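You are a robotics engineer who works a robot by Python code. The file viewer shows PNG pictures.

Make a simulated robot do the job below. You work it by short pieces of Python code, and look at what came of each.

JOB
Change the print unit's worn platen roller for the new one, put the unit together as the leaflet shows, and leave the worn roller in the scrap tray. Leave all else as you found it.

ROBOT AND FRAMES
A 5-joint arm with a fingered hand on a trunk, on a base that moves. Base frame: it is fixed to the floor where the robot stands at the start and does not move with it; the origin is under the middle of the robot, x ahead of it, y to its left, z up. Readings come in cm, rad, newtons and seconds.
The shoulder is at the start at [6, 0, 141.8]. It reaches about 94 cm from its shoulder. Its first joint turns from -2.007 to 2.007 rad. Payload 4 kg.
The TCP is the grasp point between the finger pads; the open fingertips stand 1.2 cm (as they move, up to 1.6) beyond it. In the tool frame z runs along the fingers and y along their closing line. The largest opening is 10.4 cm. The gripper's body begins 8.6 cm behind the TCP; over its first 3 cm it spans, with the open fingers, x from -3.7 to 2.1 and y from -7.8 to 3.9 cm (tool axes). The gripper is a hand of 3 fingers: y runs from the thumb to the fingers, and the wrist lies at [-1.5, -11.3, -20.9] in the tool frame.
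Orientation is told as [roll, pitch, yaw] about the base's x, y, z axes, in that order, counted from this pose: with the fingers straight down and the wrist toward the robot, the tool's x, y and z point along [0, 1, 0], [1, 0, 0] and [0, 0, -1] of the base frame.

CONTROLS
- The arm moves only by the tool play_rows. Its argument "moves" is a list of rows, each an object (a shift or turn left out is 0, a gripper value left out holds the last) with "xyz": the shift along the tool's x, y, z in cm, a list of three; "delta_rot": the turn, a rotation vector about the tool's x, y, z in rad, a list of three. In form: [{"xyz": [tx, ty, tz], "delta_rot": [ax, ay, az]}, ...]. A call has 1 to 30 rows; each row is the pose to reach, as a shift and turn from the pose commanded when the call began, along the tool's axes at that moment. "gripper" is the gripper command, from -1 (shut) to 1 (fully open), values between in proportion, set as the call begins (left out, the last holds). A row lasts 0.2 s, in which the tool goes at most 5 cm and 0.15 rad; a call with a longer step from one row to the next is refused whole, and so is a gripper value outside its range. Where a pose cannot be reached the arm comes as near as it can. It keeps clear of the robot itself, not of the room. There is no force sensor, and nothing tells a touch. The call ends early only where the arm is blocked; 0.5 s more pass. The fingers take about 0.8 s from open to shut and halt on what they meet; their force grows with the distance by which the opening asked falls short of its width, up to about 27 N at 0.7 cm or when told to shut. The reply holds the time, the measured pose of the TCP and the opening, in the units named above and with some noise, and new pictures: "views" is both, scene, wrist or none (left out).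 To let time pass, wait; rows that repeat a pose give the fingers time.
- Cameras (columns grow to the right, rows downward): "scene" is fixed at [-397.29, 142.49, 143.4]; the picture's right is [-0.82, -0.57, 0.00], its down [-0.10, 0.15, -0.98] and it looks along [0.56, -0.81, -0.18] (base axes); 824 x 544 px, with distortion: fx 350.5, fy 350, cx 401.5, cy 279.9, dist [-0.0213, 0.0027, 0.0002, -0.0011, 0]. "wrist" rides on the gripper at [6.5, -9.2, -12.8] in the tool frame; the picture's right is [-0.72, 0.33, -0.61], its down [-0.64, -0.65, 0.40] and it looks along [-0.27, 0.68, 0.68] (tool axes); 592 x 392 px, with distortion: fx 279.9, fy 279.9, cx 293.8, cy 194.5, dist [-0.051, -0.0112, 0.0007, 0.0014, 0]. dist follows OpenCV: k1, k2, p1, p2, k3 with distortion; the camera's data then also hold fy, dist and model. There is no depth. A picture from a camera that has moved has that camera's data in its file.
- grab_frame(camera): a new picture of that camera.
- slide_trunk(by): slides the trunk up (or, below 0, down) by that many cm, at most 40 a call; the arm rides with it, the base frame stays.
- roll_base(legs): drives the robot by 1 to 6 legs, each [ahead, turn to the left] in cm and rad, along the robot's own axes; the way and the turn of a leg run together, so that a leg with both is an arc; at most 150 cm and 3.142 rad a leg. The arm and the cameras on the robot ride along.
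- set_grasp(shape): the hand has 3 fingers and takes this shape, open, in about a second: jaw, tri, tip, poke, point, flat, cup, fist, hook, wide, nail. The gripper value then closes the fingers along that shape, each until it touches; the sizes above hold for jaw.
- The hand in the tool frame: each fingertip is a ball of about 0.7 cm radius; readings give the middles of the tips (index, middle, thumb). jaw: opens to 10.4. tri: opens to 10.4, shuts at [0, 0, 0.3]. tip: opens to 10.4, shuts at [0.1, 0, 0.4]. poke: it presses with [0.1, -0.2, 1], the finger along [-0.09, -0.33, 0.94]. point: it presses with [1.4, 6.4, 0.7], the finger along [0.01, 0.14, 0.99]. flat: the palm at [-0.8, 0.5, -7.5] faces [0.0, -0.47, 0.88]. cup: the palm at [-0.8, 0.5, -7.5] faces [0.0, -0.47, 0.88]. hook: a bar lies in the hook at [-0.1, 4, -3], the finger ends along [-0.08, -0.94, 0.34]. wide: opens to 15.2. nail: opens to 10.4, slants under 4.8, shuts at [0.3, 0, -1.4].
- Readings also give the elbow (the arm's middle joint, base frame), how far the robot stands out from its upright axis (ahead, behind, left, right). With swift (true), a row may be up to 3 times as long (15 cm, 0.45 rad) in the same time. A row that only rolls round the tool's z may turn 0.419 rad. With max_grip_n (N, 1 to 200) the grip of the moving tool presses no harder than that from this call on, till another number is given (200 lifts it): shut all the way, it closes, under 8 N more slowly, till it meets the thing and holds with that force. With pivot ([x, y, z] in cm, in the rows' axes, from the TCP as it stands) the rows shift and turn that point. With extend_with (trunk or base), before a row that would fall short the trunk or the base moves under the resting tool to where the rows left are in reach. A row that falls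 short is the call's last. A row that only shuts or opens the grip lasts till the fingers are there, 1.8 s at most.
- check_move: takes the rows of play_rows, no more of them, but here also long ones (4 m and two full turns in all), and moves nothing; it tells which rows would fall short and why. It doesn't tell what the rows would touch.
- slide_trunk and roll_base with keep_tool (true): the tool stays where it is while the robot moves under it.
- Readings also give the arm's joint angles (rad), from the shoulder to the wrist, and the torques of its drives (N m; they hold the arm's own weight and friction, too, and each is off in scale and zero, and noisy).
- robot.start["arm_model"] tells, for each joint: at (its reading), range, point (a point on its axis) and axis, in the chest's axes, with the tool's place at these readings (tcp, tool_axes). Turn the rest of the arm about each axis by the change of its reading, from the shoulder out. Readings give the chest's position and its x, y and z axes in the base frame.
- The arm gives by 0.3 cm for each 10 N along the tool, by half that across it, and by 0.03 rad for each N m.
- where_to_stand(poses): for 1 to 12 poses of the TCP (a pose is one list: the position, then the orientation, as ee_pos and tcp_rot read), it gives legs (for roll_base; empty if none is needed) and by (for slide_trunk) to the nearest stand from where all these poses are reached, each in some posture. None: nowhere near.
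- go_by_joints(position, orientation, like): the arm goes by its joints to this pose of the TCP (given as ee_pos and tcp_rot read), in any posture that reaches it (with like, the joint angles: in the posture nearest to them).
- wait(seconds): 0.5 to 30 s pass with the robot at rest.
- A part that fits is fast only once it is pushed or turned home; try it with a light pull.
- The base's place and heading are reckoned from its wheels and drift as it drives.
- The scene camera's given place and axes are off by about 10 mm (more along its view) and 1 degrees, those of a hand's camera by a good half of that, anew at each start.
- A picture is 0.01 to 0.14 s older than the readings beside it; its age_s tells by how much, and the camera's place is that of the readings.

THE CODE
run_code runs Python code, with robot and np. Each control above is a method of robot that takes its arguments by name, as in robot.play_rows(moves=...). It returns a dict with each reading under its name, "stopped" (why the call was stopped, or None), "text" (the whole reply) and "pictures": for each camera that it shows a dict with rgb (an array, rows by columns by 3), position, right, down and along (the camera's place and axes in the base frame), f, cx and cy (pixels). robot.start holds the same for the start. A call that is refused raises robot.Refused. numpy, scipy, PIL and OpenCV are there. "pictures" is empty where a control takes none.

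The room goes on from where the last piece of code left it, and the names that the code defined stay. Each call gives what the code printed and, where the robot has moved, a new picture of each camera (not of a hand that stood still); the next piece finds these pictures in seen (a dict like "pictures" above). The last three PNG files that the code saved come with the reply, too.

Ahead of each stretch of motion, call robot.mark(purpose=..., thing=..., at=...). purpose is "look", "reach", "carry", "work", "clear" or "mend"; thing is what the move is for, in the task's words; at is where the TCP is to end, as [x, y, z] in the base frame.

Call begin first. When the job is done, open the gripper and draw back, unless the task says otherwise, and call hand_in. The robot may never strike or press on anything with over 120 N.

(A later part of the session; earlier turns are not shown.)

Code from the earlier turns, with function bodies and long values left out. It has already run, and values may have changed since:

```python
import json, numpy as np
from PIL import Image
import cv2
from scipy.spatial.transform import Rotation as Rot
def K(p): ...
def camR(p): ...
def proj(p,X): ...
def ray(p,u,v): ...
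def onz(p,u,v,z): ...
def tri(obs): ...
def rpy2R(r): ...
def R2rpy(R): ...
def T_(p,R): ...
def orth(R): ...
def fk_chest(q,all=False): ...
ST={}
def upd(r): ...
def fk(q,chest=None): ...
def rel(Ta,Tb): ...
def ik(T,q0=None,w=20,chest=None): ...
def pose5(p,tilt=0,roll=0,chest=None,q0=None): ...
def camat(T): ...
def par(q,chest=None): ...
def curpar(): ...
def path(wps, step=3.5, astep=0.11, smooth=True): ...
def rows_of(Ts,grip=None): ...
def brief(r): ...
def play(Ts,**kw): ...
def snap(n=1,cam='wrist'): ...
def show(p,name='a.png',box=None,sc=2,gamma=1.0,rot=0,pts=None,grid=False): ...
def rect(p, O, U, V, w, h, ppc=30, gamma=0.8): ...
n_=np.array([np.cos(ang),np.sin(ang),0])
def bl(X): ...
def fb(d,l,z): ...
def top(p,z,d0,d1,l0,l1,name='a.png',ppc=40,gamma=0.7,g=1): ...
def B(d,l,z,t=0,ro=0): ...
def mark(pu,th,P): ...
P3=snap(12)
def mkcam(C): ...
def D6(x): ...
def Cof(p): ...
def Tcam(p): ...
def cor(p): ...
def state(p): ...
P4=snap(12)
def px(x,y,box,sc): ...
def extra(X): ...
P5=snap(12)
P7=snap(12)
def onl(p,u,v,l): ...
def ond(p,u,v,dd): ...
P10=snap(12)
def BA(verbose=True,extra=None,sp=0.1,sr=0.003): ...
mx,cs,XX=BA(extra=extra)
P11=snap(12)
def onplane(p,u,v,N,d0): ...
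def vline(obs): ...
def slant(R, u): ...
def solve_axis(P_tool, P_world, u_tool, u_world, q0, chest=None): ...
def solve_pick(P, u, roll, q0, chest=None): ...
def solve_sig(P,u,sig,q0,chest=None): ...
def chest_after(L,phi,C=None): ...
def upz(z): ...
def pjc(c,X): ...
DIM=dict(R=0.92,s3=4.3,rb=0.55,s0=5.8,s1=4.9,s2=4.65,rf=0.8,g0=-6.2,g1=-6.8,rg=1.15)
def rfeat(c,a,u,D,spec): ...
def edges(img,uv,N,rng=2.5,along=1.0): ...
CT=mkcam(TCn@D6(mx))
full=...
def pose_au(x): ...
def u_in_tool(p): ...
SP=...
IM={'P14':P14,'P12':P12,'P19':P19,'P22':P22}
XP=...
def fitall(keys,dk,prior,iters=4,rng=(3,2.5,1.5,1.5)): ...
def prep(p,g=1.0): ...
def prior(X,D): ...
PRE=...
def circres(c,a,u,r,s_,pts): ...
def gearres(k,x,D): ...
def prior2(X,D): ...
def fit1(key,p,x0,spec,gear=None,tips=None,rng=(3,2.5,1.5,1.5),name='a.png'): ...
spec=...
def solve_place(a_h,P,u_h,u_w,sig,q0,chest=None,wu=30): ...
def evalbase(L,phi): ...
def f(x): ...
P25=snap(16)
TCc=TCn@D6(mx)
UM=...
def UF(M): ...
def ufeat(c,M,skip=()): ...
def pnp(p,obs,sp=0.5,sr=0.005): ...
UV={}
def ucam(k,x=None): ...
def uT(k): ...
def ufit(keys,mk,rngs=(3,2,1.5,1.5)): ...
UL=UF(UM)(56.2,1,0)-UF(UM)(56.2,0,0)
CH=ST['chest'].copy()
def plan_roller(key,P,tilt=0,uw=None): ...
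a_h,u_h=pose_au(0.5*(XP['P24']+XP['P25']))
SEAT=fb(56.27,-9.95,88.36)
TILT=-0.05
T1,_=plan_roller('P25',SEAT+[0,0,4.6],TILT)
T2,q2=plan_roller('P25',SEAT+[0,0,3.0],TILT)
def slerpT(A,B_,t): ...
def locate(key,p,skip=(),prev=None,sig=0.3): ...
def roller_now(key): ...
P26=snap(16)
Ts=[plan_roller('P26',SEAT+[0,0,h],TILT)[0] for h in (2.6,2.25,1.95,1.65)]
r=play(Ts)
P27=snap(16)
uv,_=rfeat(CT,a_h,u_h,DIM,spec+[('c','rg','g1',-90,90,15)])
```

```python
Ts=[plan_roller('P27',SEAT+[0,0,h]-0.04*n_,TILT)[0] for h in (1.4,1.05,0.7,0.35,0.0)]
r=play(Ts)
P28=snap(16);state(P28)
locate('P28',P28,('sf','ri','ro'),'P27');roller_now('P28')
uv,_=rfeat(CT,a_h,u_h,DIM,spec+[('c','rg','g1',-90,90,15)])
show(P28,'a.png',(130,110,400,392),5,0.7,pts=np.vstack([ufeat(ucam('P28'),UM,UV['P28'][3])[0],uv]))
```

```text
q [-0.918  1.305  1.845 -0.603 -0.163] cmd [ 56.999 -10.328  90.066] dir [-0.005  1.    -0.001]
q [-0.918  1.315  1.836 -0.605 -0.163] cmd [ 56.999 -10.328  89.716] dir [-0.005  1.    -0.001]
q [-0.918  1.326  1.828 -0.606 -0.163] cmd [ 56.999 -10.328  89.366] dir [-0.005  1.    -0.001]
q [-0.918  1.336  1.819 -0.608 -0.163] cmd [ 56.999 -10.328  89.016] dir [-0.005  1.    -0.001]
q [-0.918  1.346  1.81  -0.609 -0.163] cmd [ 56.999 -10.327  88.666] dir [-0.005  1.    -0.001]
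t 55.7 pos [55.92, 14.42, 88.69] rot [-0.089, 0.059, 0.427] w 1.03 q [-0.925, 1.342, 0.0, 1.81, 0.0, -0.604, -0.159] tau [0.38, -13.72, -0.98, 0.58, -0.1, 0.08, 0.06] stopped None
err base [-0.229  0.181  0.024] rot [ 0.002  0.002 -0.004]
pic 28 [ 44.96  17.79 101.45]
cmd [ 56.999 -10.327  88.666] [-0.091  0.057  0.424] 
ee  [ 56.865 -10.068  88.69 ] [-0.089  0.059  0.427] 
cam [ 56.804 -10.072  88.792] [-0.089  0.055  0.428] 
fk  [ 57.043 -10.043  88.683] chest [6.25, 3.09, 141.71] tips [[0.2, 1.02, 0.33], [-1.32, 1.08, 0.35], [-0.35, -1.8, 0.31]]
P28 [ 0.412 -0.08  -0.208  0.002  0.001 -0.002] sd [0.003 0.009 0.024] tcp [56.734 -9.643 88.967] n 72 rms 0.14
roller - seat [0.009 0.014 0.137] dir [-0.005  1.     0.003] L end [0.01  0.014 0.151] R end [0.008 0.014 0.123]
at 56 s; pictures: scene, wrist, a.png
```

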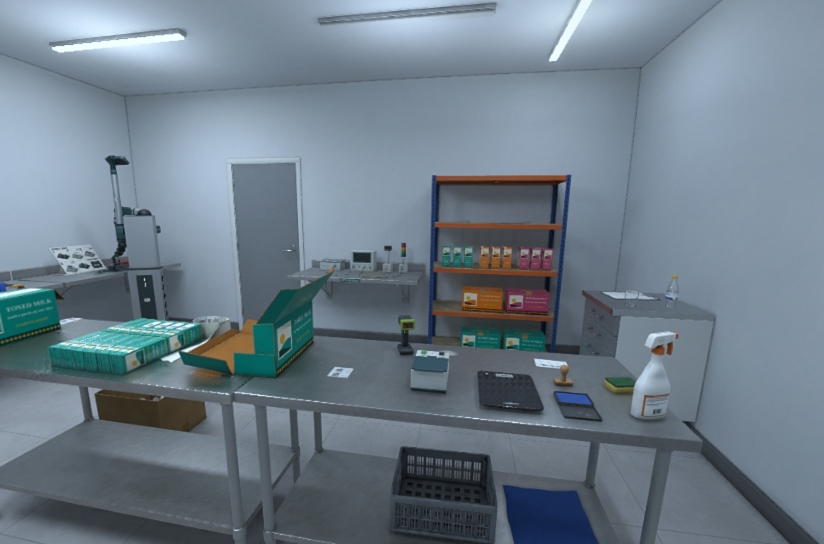

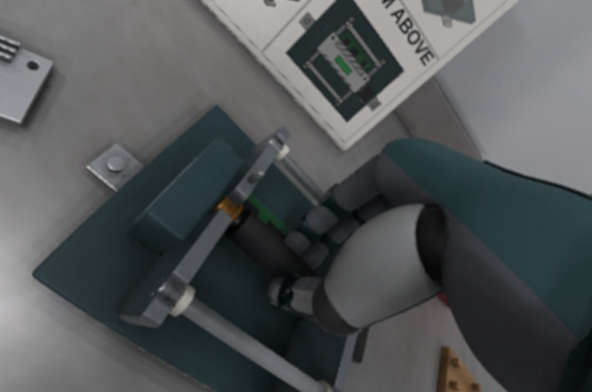

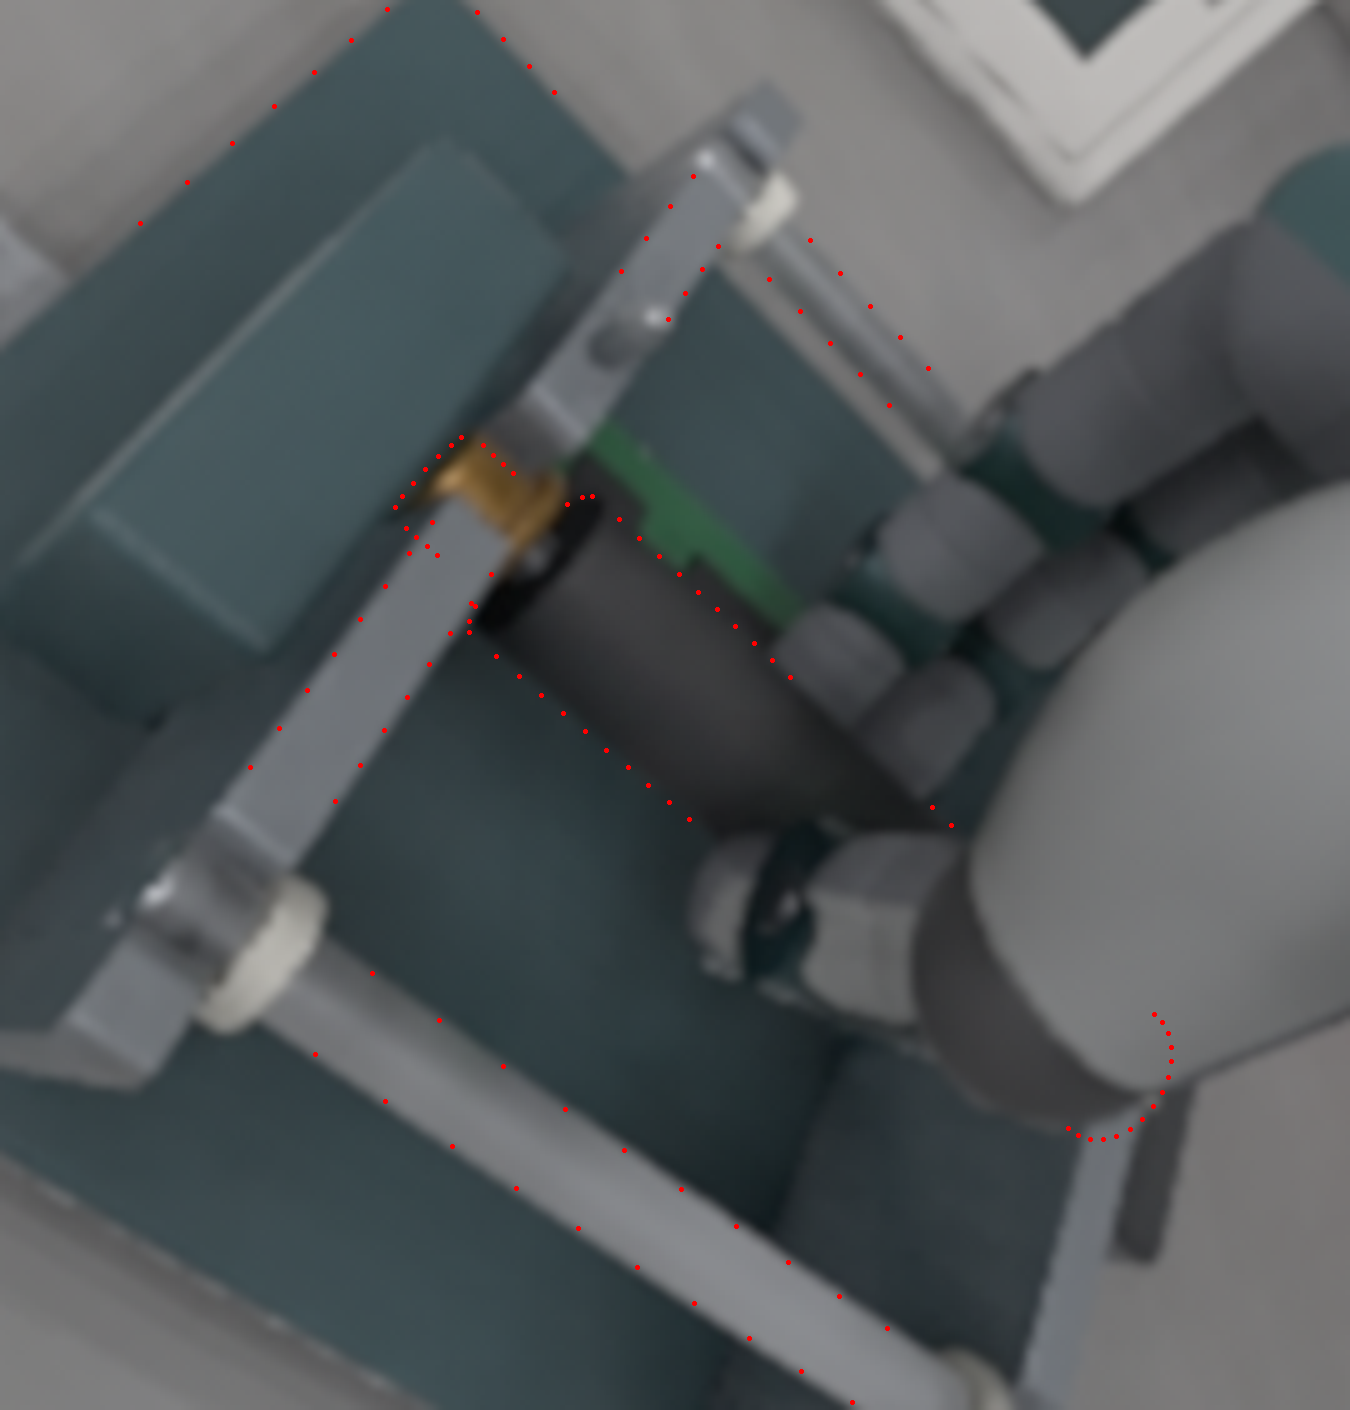

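```python
T0=ST['cmd'].copy()
def dz(T,h): T=T.copy();T[2,3]+=h;return T
mark('work','new platen roller (press home)',T0[:3,3]-[0,0,0.45])
r=play([dz(T0,-0.22),dz(T0,-0.45)])
P29=snap(16);state(P29)
locate('P29',P29,('sf','ri','ro'),'P28');roller_now('P29')
uv,_=rfeat(CT,a_h,u_h,DIM,spec+[('c','rg','g1',-90,90,15)])
show(P29,'a.png',(190,160,330,300),9,0.55,pts=uv)
show(P28,'b.png',(190,160,330,300),9,0.55,pts=uv)
```

```text
t 56.3 pos [55.99, 14.36, 88.49] rot [-0.09, 0.056, 0.428] w 1.04 q [-0.923, 1.349, 0.0, 1.805, 0.0, -0.606, -0.162] tau [1.33, -10.14, -1.19, 1.15, -0.16, 0.84, -0.1] stopped None
err base [-0.159  0.121  0.274] rot [-0.001  0.001 -0.004]
pic 29 [ 44.97  17.88 101.2 ]
cmd [ 56.999 -10.327  88.216] [-0.091  0.057  0.424] 
ee  [ 56.904 -10.152  88.49 ] [-0.09   0.056  0.428] 
cam [ 56.877 -10.006  88.567] [-0.091  0.054  0.429] 
fk  [ 56.913 -10.23   88.648] chest [6.22, 2.98, 141.92] tips [[0.2, 1.02, 0.33], [-1.32, 1.08, 0.35], [-0.35, -1.8, 0.31]]
P29 [ 0.329 -0.15  -0.223 -0.     0.002 -0.003] sd [0.003 0.009 0.023] tcp [56.737 -9.658 88.766] n 72 rms 0.14
roller - seat [ 0.015 -0.002 -0.064] dir [-0.007  1.     0.002] L end [ 0.008 -0.002 -0.056] R end [ 0.021 -0.002 -0.073]
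at 56 s; pictures: scene, wrist, a.png, b.png
```

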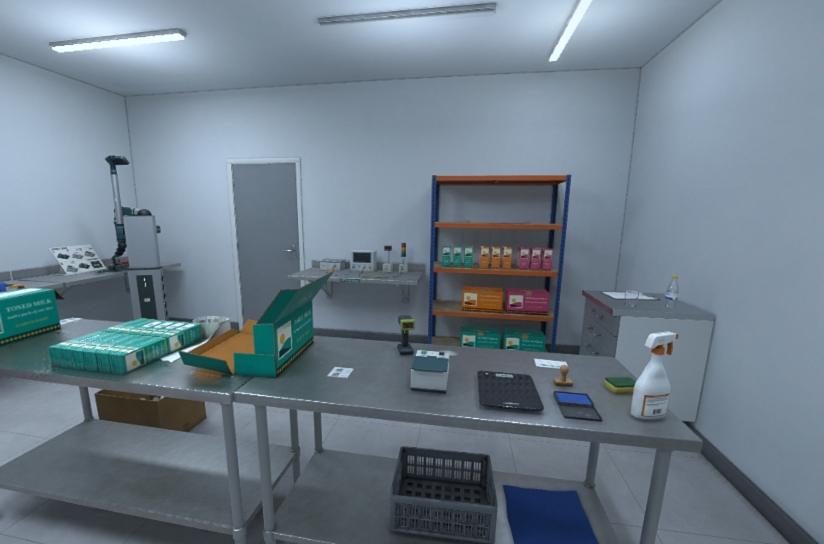

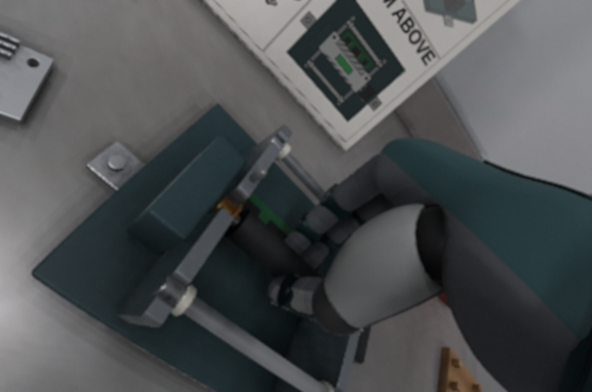

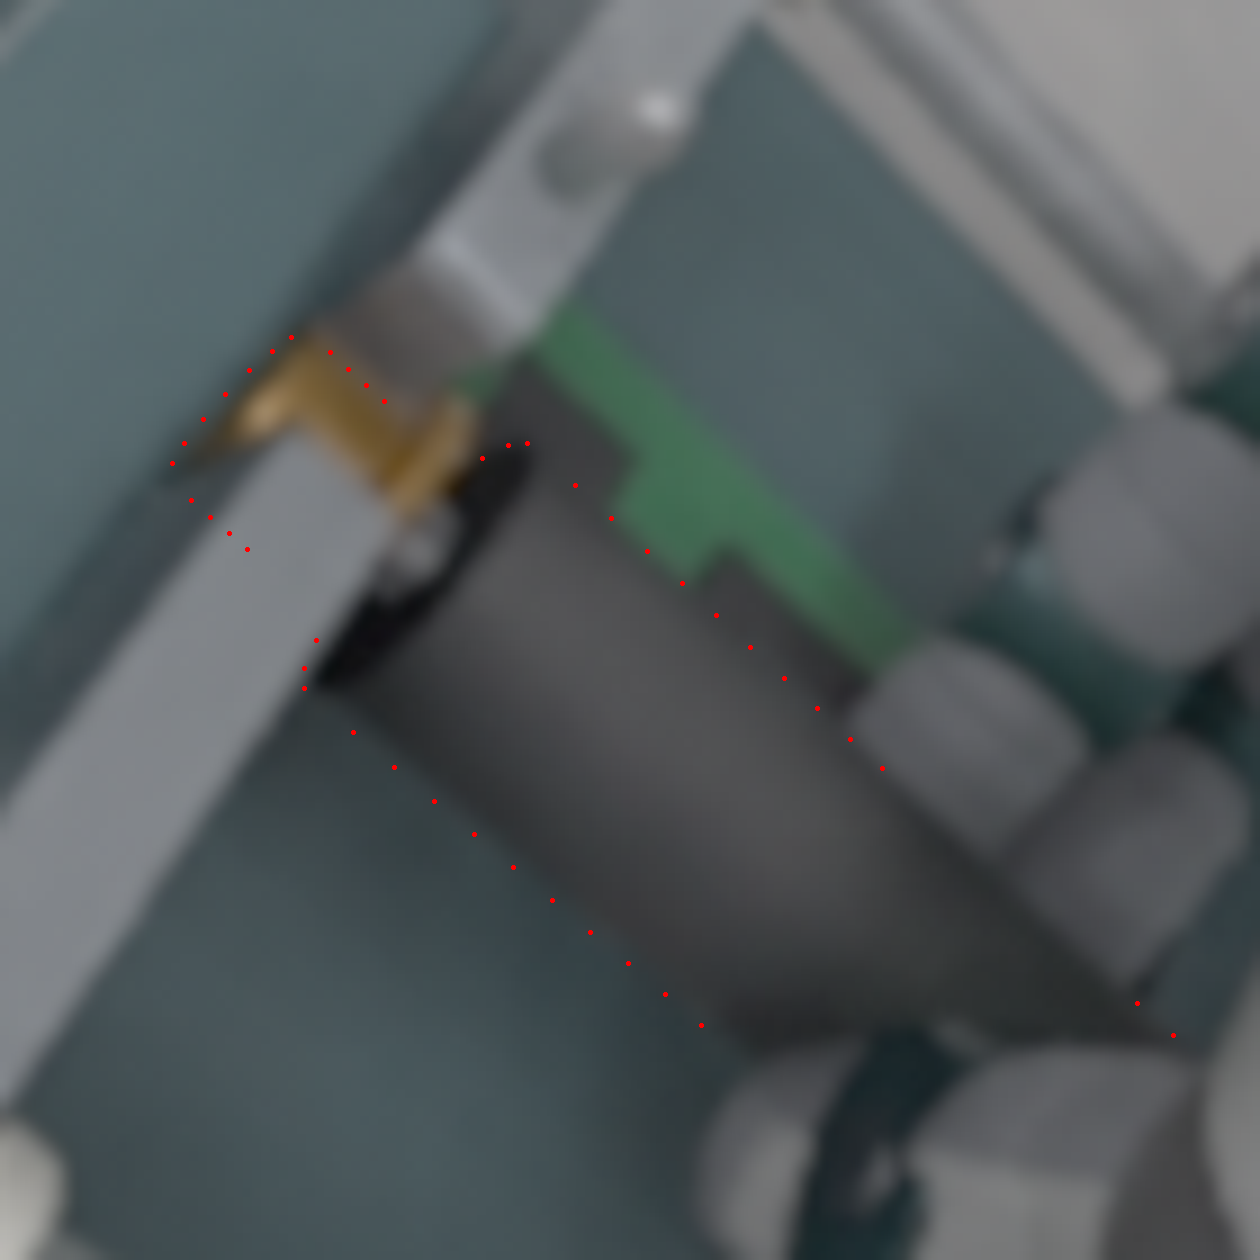

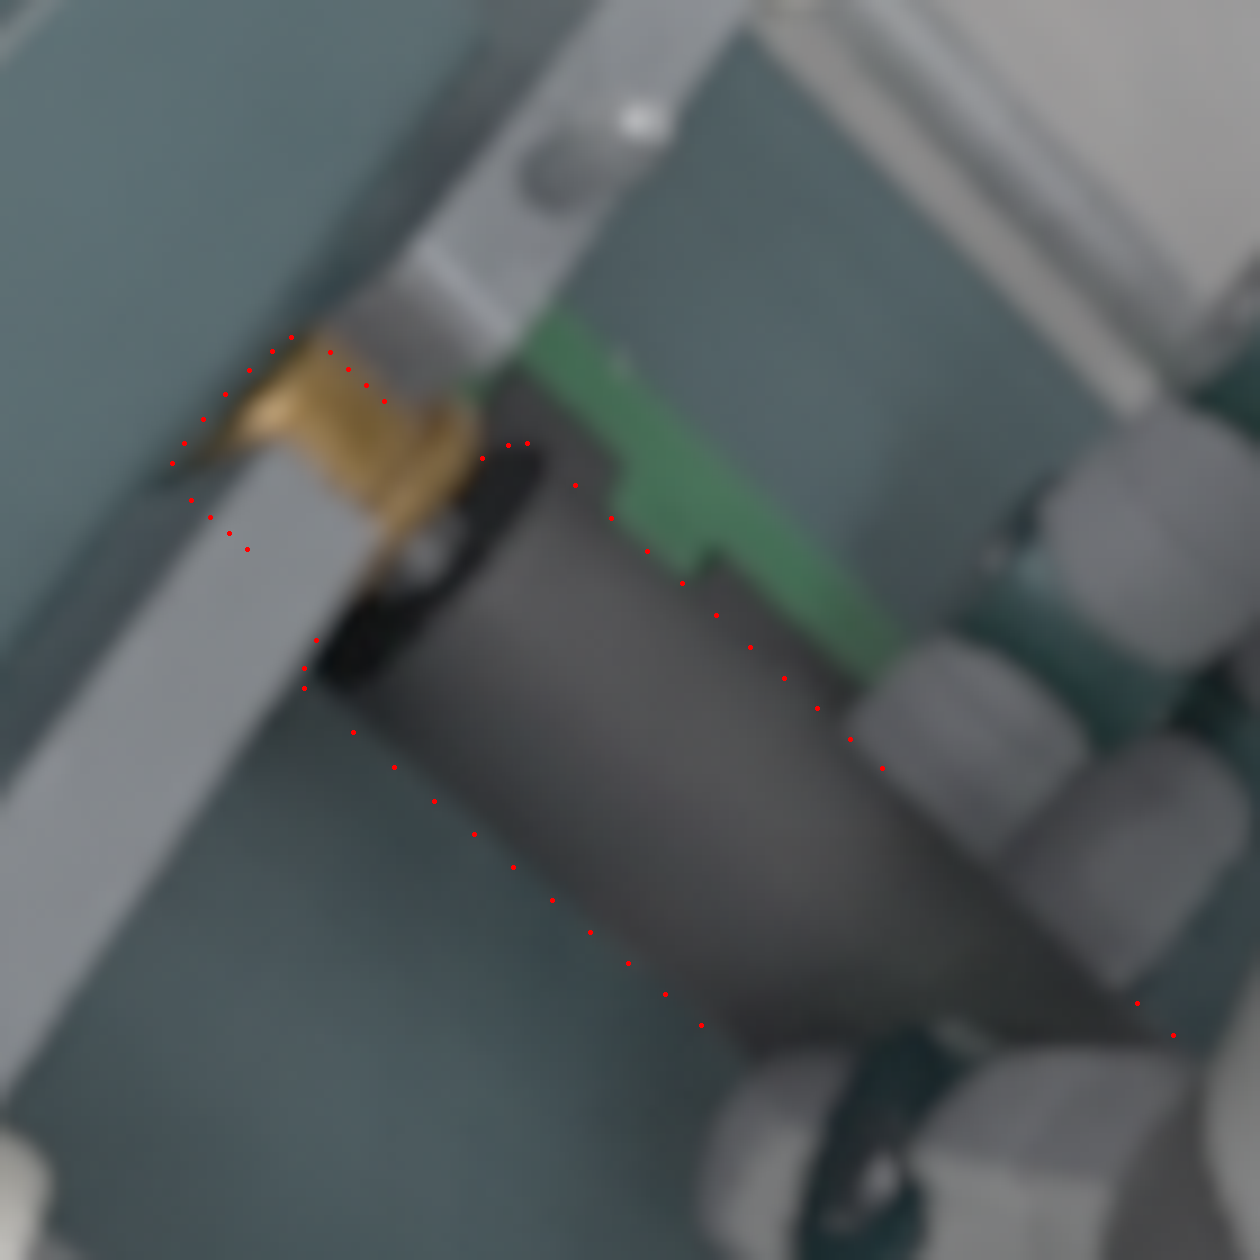

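```python
r=play([dz(T0,-0.72)])
P30=snap(16);state(P30)
locate('P30',P30,('sf','ri','ro'),'P29');roller_now('P30')
show(P30,'a.png',(190,160,330,300),9,0.55,pts=uv)
```

```text
t 56.7 pos [56.0, 14.38, 88.46] rot [-0.09, 0.056, 0.428] w 1.06 q [-0.925, 1.351, 0.0, 1.801, 0.0, -0.604, -0.161] tau [0.4, -9.62, -0.7, 0.88, -0.15, 0.99, -0.03] stopped None
err base [-0.149  0.141  0.514] rot [-0.001  0.001 -0.004]
pic 30 [ 44.98  17.88 101.16]
cmd [ 56.999 -10.327  87.946] [-0.091  0.057  0.424] 
ee  [ 56.921 -10.138  88.46 ] [-0.09   0.056  0.428] 
cam [ 56.892 -10.002  88.526] [-0.09   0.053  0.429] 
fk  [ 57.007 -10.035  88.497] chest [6.18, 3.08, 141.83] tips [[0.2, 1.02, 0.33], [-1.32, 1.0, 0.28], [-0.35, -1.8, 0.31]]
P30 [ 0.334 -0.14  -0.213  0.     0.001 -0.003] sd [0.003 0.009 0.023] tcp [56.762 -9.65  88.716] n 72 rms 0.16
roller - seat [ 0.04   0.006 -0.115] dir [-0.007  1.     0.002] L end [ 0.031  0.006 -0.105] R end [ 0.049  0.006 -0.125]
at 57 s; pictures: scene, wrist, a.png
```

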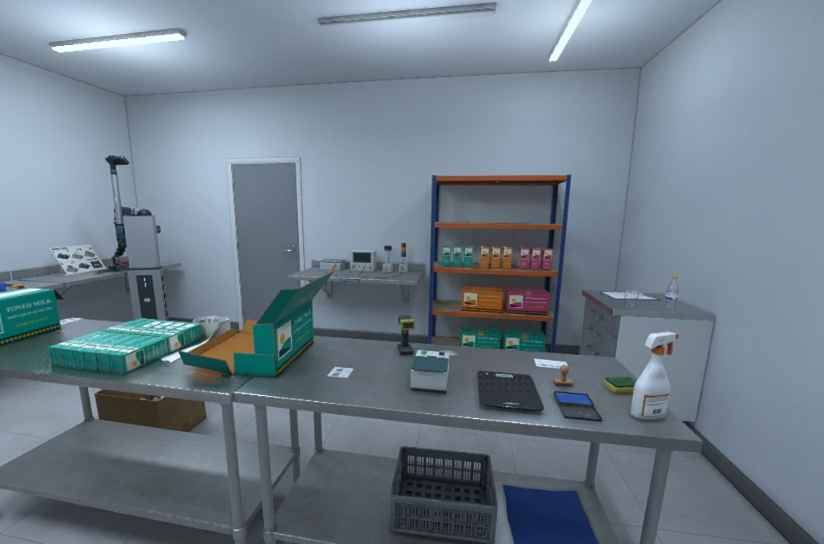

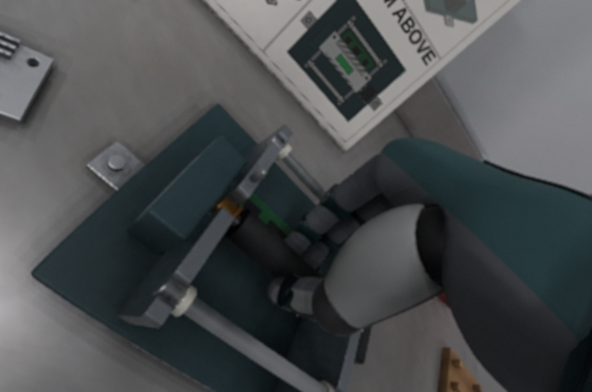

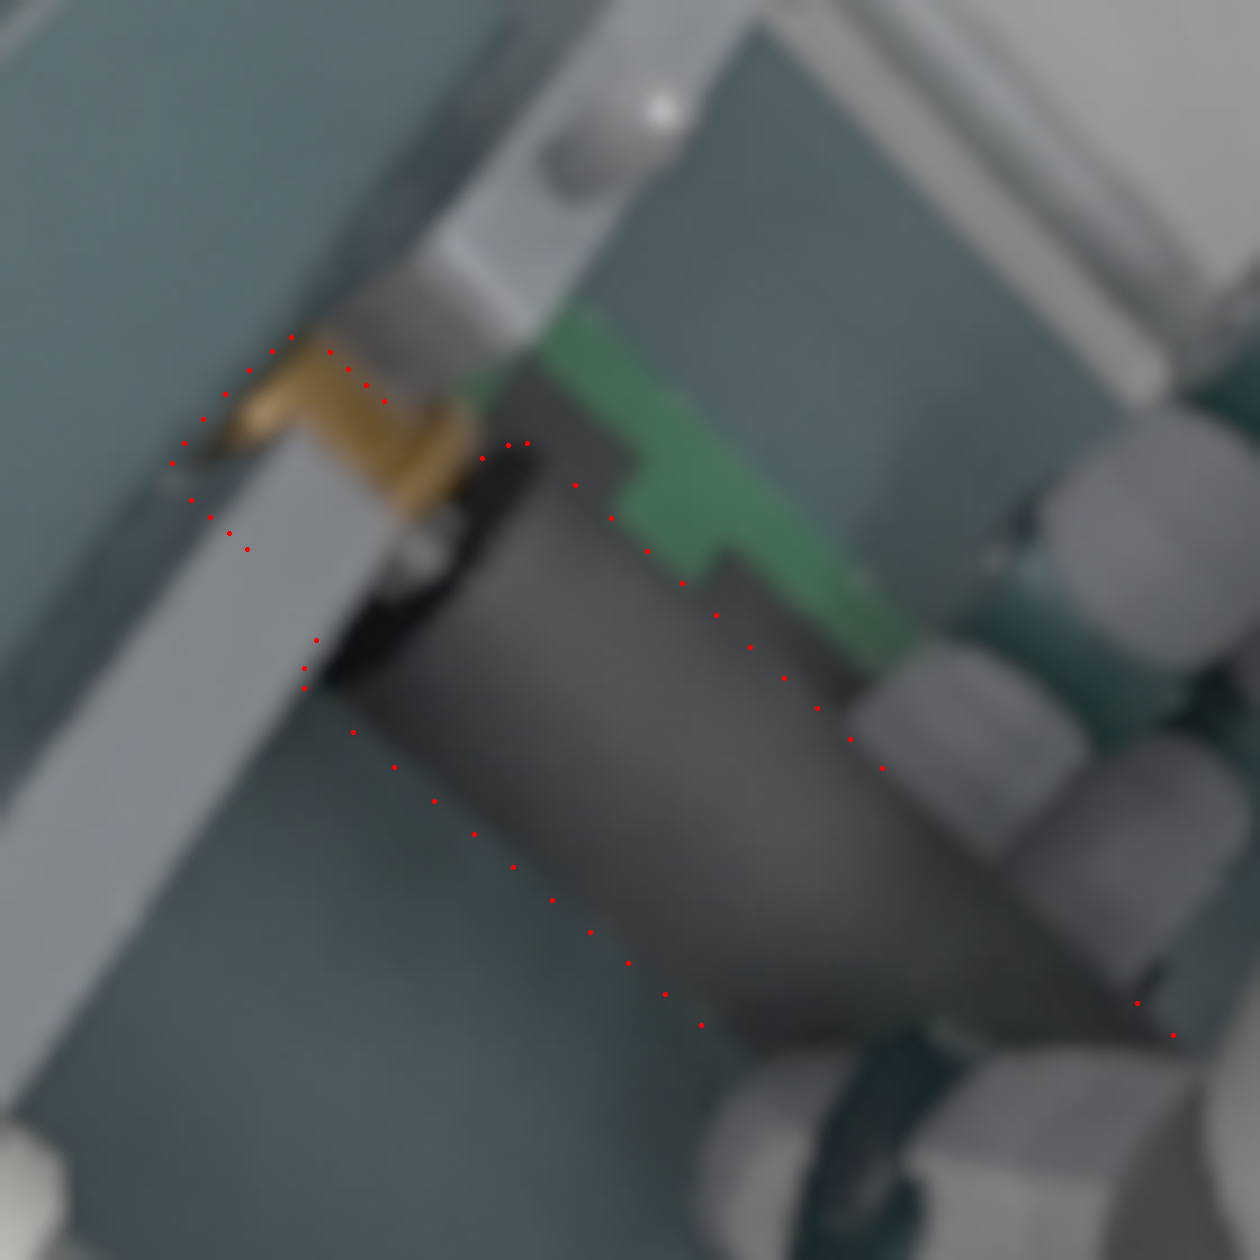

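```python
OFF=uT('P27')@np.linalg.inv(plan_roller('P27',SEAT,TILT)[0]*0+T_(fb(56.912,-10.335,90.417),rpy2R([-0.091,0.057,0.424])))
print(OFF)
ims=[]
for d,l,z in ((53,-10,95),(52.5,-11,95),(53.5,-11,94),(53,-12,95.5)):
    T,q=pose5(fb(d,l,z),0,-0.16,chest=CH);c=mkcam(OFF@T@TCc)
    uv,_=rfeat(c,SEAT,UL,DIM,full);im=np.clip(P10['rgb'],0,255).astype(np.uint8).copy()
    for p in uv: cv2.circle(im,(int(p[0]),int(p[1])),1,(255,255,0),-1)
    ims.append(im[130:392,150:450])
Image.fromarray(np.vstack([np.hstack(ims[:2]),np.hstack(ims[2:])])).resize((1200,1048)).save('a.png')
```

```text
q [-0.918  1.418  1.739 -0.611 -0.162] cmd [ 57.125 -10.319  86.194] dir [-0.005  1.    -0.001]
[[ 1.    -0.006 -0.    -0.452]
 [ 0.006  1.     0.001  0.097]
 [ 0.    -0.001  1.     0.155]
 [ 0.     0.     0.     1.   ]]
at 57 s; pictures: a.png
```

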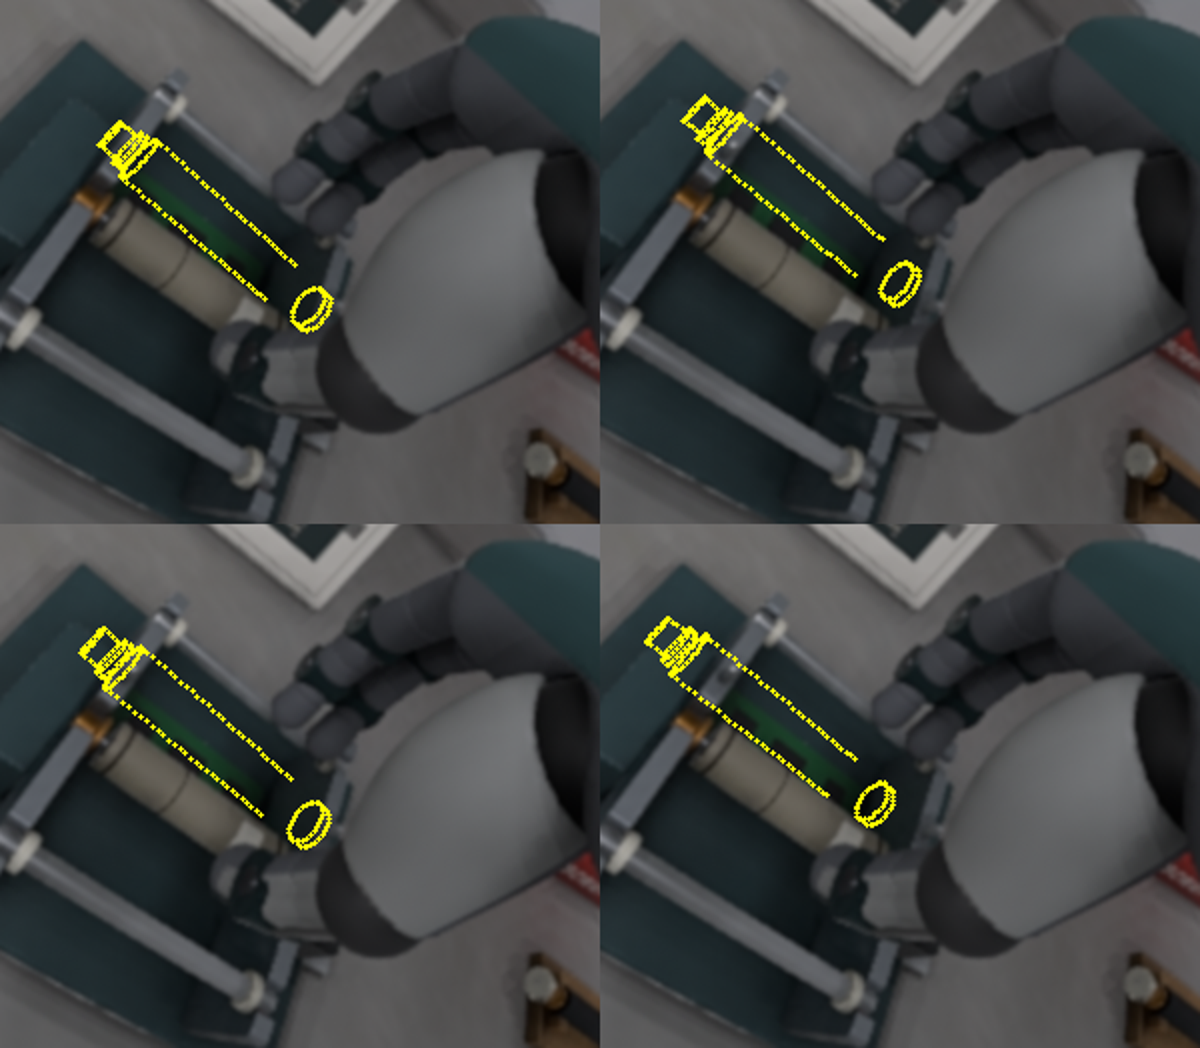

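```python
mark('clear','new platen roller',fb(52.8,-10,95))
r=play([dz(T0,-0.15)])
r=play([ST['cmd']],gripper=-0.22)
p0=curpar();m=p0.copy();m[2]=92.5
r=play(path([m,B(52.8,-10,95,0,-0.16)],step=2.2))
P31=snap(16);state(P31)
locate('P31',P31,(),'P25')
uv,_=rfeat(ucam('P31'),SEAT,UL,DIM,[('sil','Rn',1,-4.3,4.3,20),('sil','Rn',-1,-4.3,4.3,20),('sil','rb',1,4.9,5.8,3),('sil','rb',1,-4.9,-5.8,3),('c','rg','g1',-90,90,12)])
show(P31,'a.png',(170,150,350,330),7.5,0.55,pts=uv)
top(dict(ucam('P31'),rgb=P31['rgb']),88.7,48,64,-18,-2,'b.png',ppc=70)
```

```text
t 57.2 pos [56.01, 14.36, 88.52] rot [-0.091, 0.06, 0.428] w 1.06 q [-0.925, 1.346, 0.0, 1.806, 0.0, -0.6, -0.161] tau [0.5, -14.46, -1.04, 0.13, -0.07, -0.15, 0.08] stopped None
err base [-0.139  0.121  0.004] rot [ 0.003 -0.    -0.005]
t 58.5 pos [55.99, 14.4, 88.49] rot [-0.088, 0.058, 0.426] w 4.14 q [-0.925, 1.351, 0.0, 1.805, 0.0, -0.606, -0.159] tau [0.21, -16.53, -0.82, -1.96, -0.14, -1.06, 0.13] stopped None
err base [-0.159  0.161 -0.026] rot [ 0.001  0.003 -0.002]
t 59.8 pos [52.01, 12.84, 94.88] rot [-0.096, 0.004, 0.418] w 4.16 q [-0.916, 1.173, 0.0, 2.103, 0.0, -0.782, -0.159] tau [0.2, -15.24, -1.06, -0.03, -0.11, -0.67, 0.08] stopped None
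err base [-0.183  0.044 -0.12 ] rot [-0.002  0.     0.001]
pic 31 [ 40.25  16.25 107.18]
cmd [ 52.8 -10.   95. ] [-0.096  0.006  0.419] 
ee  [52.652 -9.884 94.88 ] [-0.096  0.004  0.418] 
cam [52.495 -9.684 95.062] [-0.095 -0.001  0.418] 
fk  [52.526 -9.898 94.839] chest [6.19, 3.03, 141.79] tips [[0.62, 2.75, 0.4], [-1.13, 2.65, 0.39], [-0.07, -2.94, 0.27]]
P31 [ 0.125 -0.048  0.113  0.002  0.004 -0.003] sd [0.01  0.013 0.028] tcp [52.449 -9.571 94.938] n 69 rms 0.24
at 60 s; pictures: scene, wrist, a.png, b.png
```

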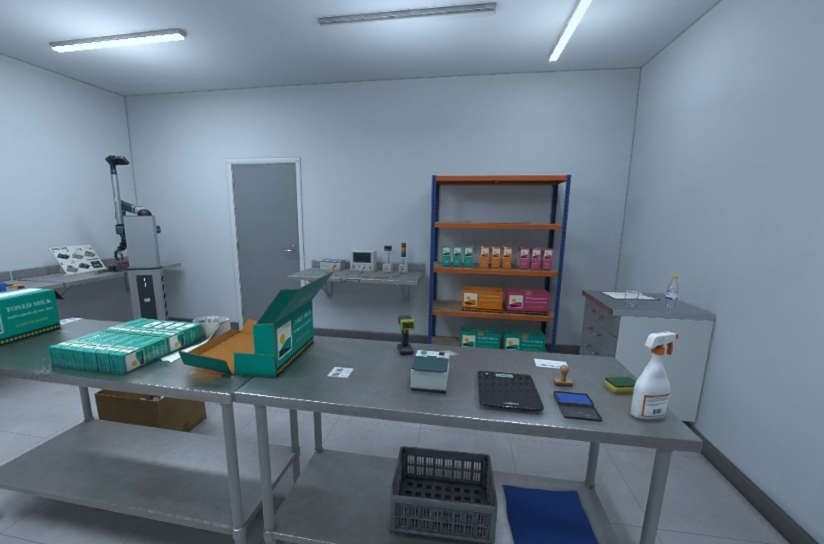

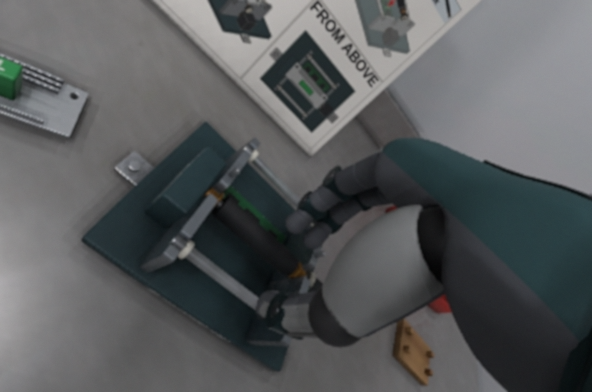

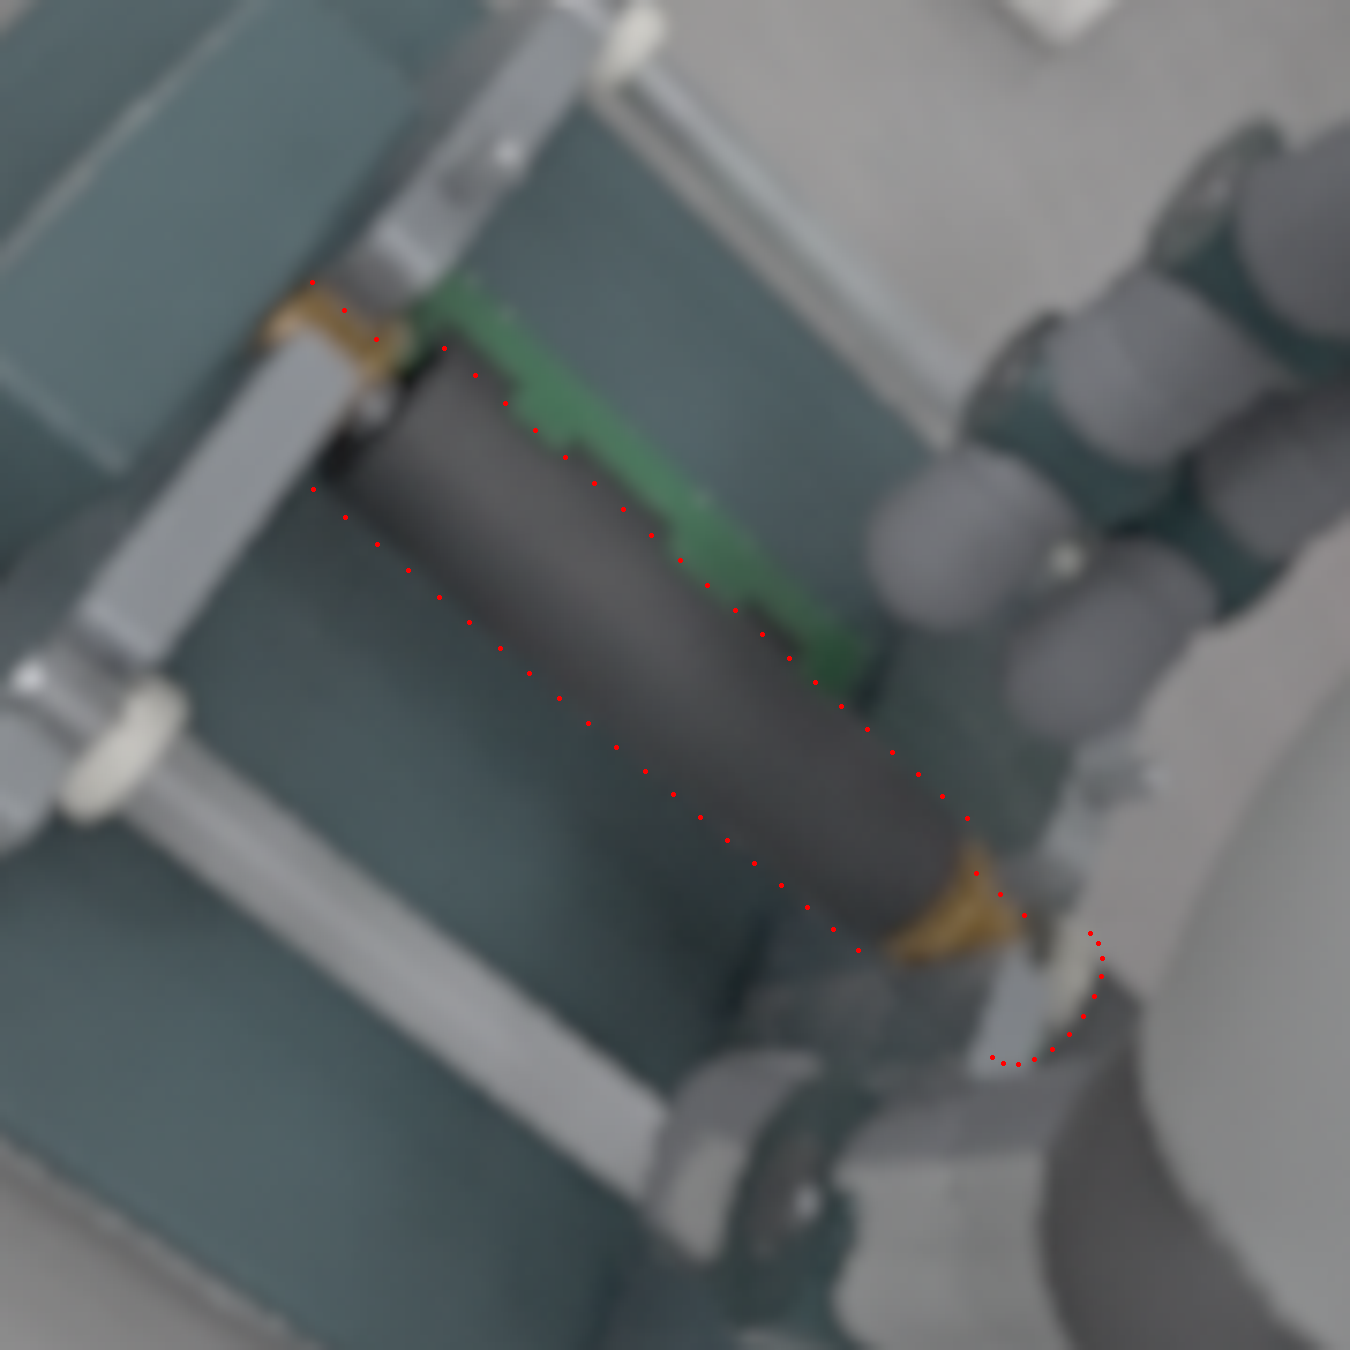

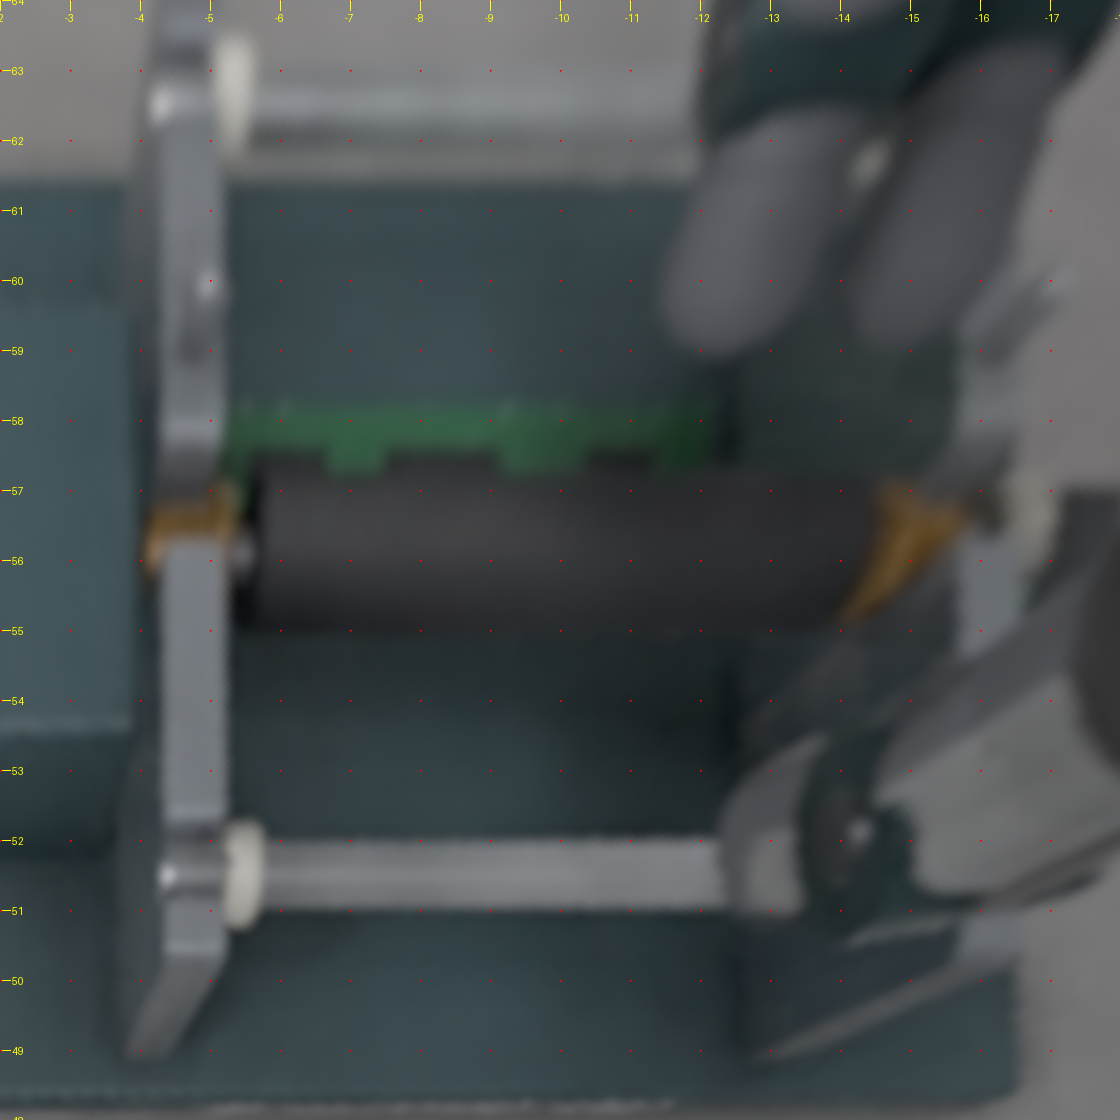

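```python
for k,p,sk in (('P4',P4,('sf','li_f','lo_f','li_b','lo_b')),('P5',P5,('sf','li_f','lo_f','li_b','lo_b'))):
    D=np.linalg.inv(Tcam(p))@Cof(cs[k])@np.linalg.inv(TCc);UV[k]=[p,np.r_[D[:3,3],Rot.from_matrix(D[:3,:3]).as_rotvec()],0.15,sk]
# add short wall pieces that stay visible with the head on
_uf=ufeat
def ufeat(c,M,skip=()):
    uv,N,tag=_uf(c,M,skip)
    if 'li_f' in skip:
        F=UF(M);P=np.array([F(d,M[k],M['zw']) for k in ('li','lo') for d in np.linspace(52.3,53.7,5)]+[F(d,M[k],M['zw']) for k in ('li','lo') for d in np.linspace(59.7,60.3,3)])
        u2=pjc(c,P);t=pjc(c,P+0.01*n_)-u2;t/=np.linalg.norm(t,axis=1)[:,None]
        uv=np.vstack([uv,u2]);N=np.vstack([N,np.c_[-t[:,1],t[:,0]]]);tag=tag+['w']*len(P)
    return uv,N,tag
UV['P3'][3]=('sf','li_f','lo_f','li_b','lo_b')
ufit(['P3','P4','P5'],[])
# head frame: x left, y depth(away), z down; origin middle of plate top
HS0=T_(UF(UM)(56.83,-9.9,90.3),np.array([UL,np.cross(UL,[0,0,1]),[0,0,-1.]]).T)
HM=dict(xl=6.22,xr=-6.22,yf=-2.28,yb=2.28,th=0.35,gl=2.17,gr=-2.1,gf=-1.28,gb=0.07,gh=2.85,hx=5.42,hy=1.2,hr=0.31)
HM0=dict(HM)
def hfeat(c,H,M,sel):
    P=[];Tn=[];tag=[]
    def seg(nm,A,B_,n):
        if nm not in sel: return
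        A=np.array(A,float);B_=np.array(B_,float)
        for t in np.linspace(0,1,n): P.append(A+(B_-A)*t);Tn.append((B_-A)/np.linalg.norm(B_-A));tag.append(nm)
    seg('L',(M['xl'],-1.9,0),(M['xl'],1.9,0),8)
    seg('R',(M['xr'],-1.9,0),(M['xr'],1.9,0),6);seg('Rs',(M['xr'],-2.1,0),(M['xr'],-1.7,0),2)
    seg('Fb',(4.6,M['yf'],M['th']),(-4.4,M['yf'],M['th']),14)
    seg('BL',(6.0,M['yb'],0),(5.9,M['yb'],0),2);seg('BL2',(5.6,M['yb'],0),(4.9,M['yb'],0),3)
    seg('gB',(1.8,M['gb'],-M['gh']),(-1.5,M['gb'],-M['gh']),7)
    seg('gLb',(M['gl'],M['gb'],-0.9),(M['gl'],M['gb'],-2.4),4)
    seg('gL0',(M['gl'],-1.05,0),(M['gl'],-0.2,0),3)
    seg('gF0',(1.8,M['gf'],0),(0.5,M['gf'],0),4)
    if 'hole' in sel:
        for t in np.linspace(0,2*np.pi,10,endpoint=False): P.append(np.array([M['hx']+M['hr']*np.cos(t),M['hy']+M['hr']*np.sin(t),0]));Tn.append(np.array([-np.sin(t),np.cos(t),0]));tag.append('hole')
    P=np.array(P)@H[:3,:3].T+H[:3,3];Tn=np.array(Tn)@H[:3,:3].T
    uv=pjc(c,P);t=pjc(c,P+0.01*Tn)-uv;t/=np.linalg.norm(t,axis=1)[:,None]
    return uv,np.c_[-t[:,1],t[:,0]],tag
ALL=('L','Fb','BL','gB','gLb','gL0','gF0')
show(P4,'a.png',(140,170,340,350),6,0.7,pts=hfeat(ucam('P4'),HS0,HM,ALL+('hole','BL2'))[0])
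Hin=np.linalg.inv(uT('P5'))@HS0;print(Hin)
show(P7,'b.png',(170,160,370,350),6,0.7,pts=hfeat(CT,Hin,HM,ALL+('hole','Rs','BL2'))[0])
show(P3,'c.png',(80,120,280,300),6,0.7,pts=hfeat(ucam('P3'),HS0,HM,ALL+('hole','R','BL2'))[0])
```

```text
P3 [-0.033 -0.056 -0.023 -0.001 -0.006  0.001] sd [0.019 0.022 0.028] tcp [ 52.805 -16.11  101.203] n 71 rms 0.18
P4 [-0.067 -0.033 -0.084 -0.    -0.005  0.001] sd [0.011 0.011 0.013] tcp [56.158 -9.774 96.062] n 69 rms 0.23
P5 [ 0.028 -0.128 -0.065  0.    -0.003  0.001] sd [0.006 0.005 0.01 ] tcp [55.975 -9.669 92.134] n 72 rms 0.16
[[ 1.     0.012  0.001 -0.219]
 [-0.012  1.     0.001  0.858]
 [-0.001 -0.001  1.     1.833]
 [ 0.     0.     0.     1.   ]]
at 60 s; pictures: a.png, b.png, c.png
```

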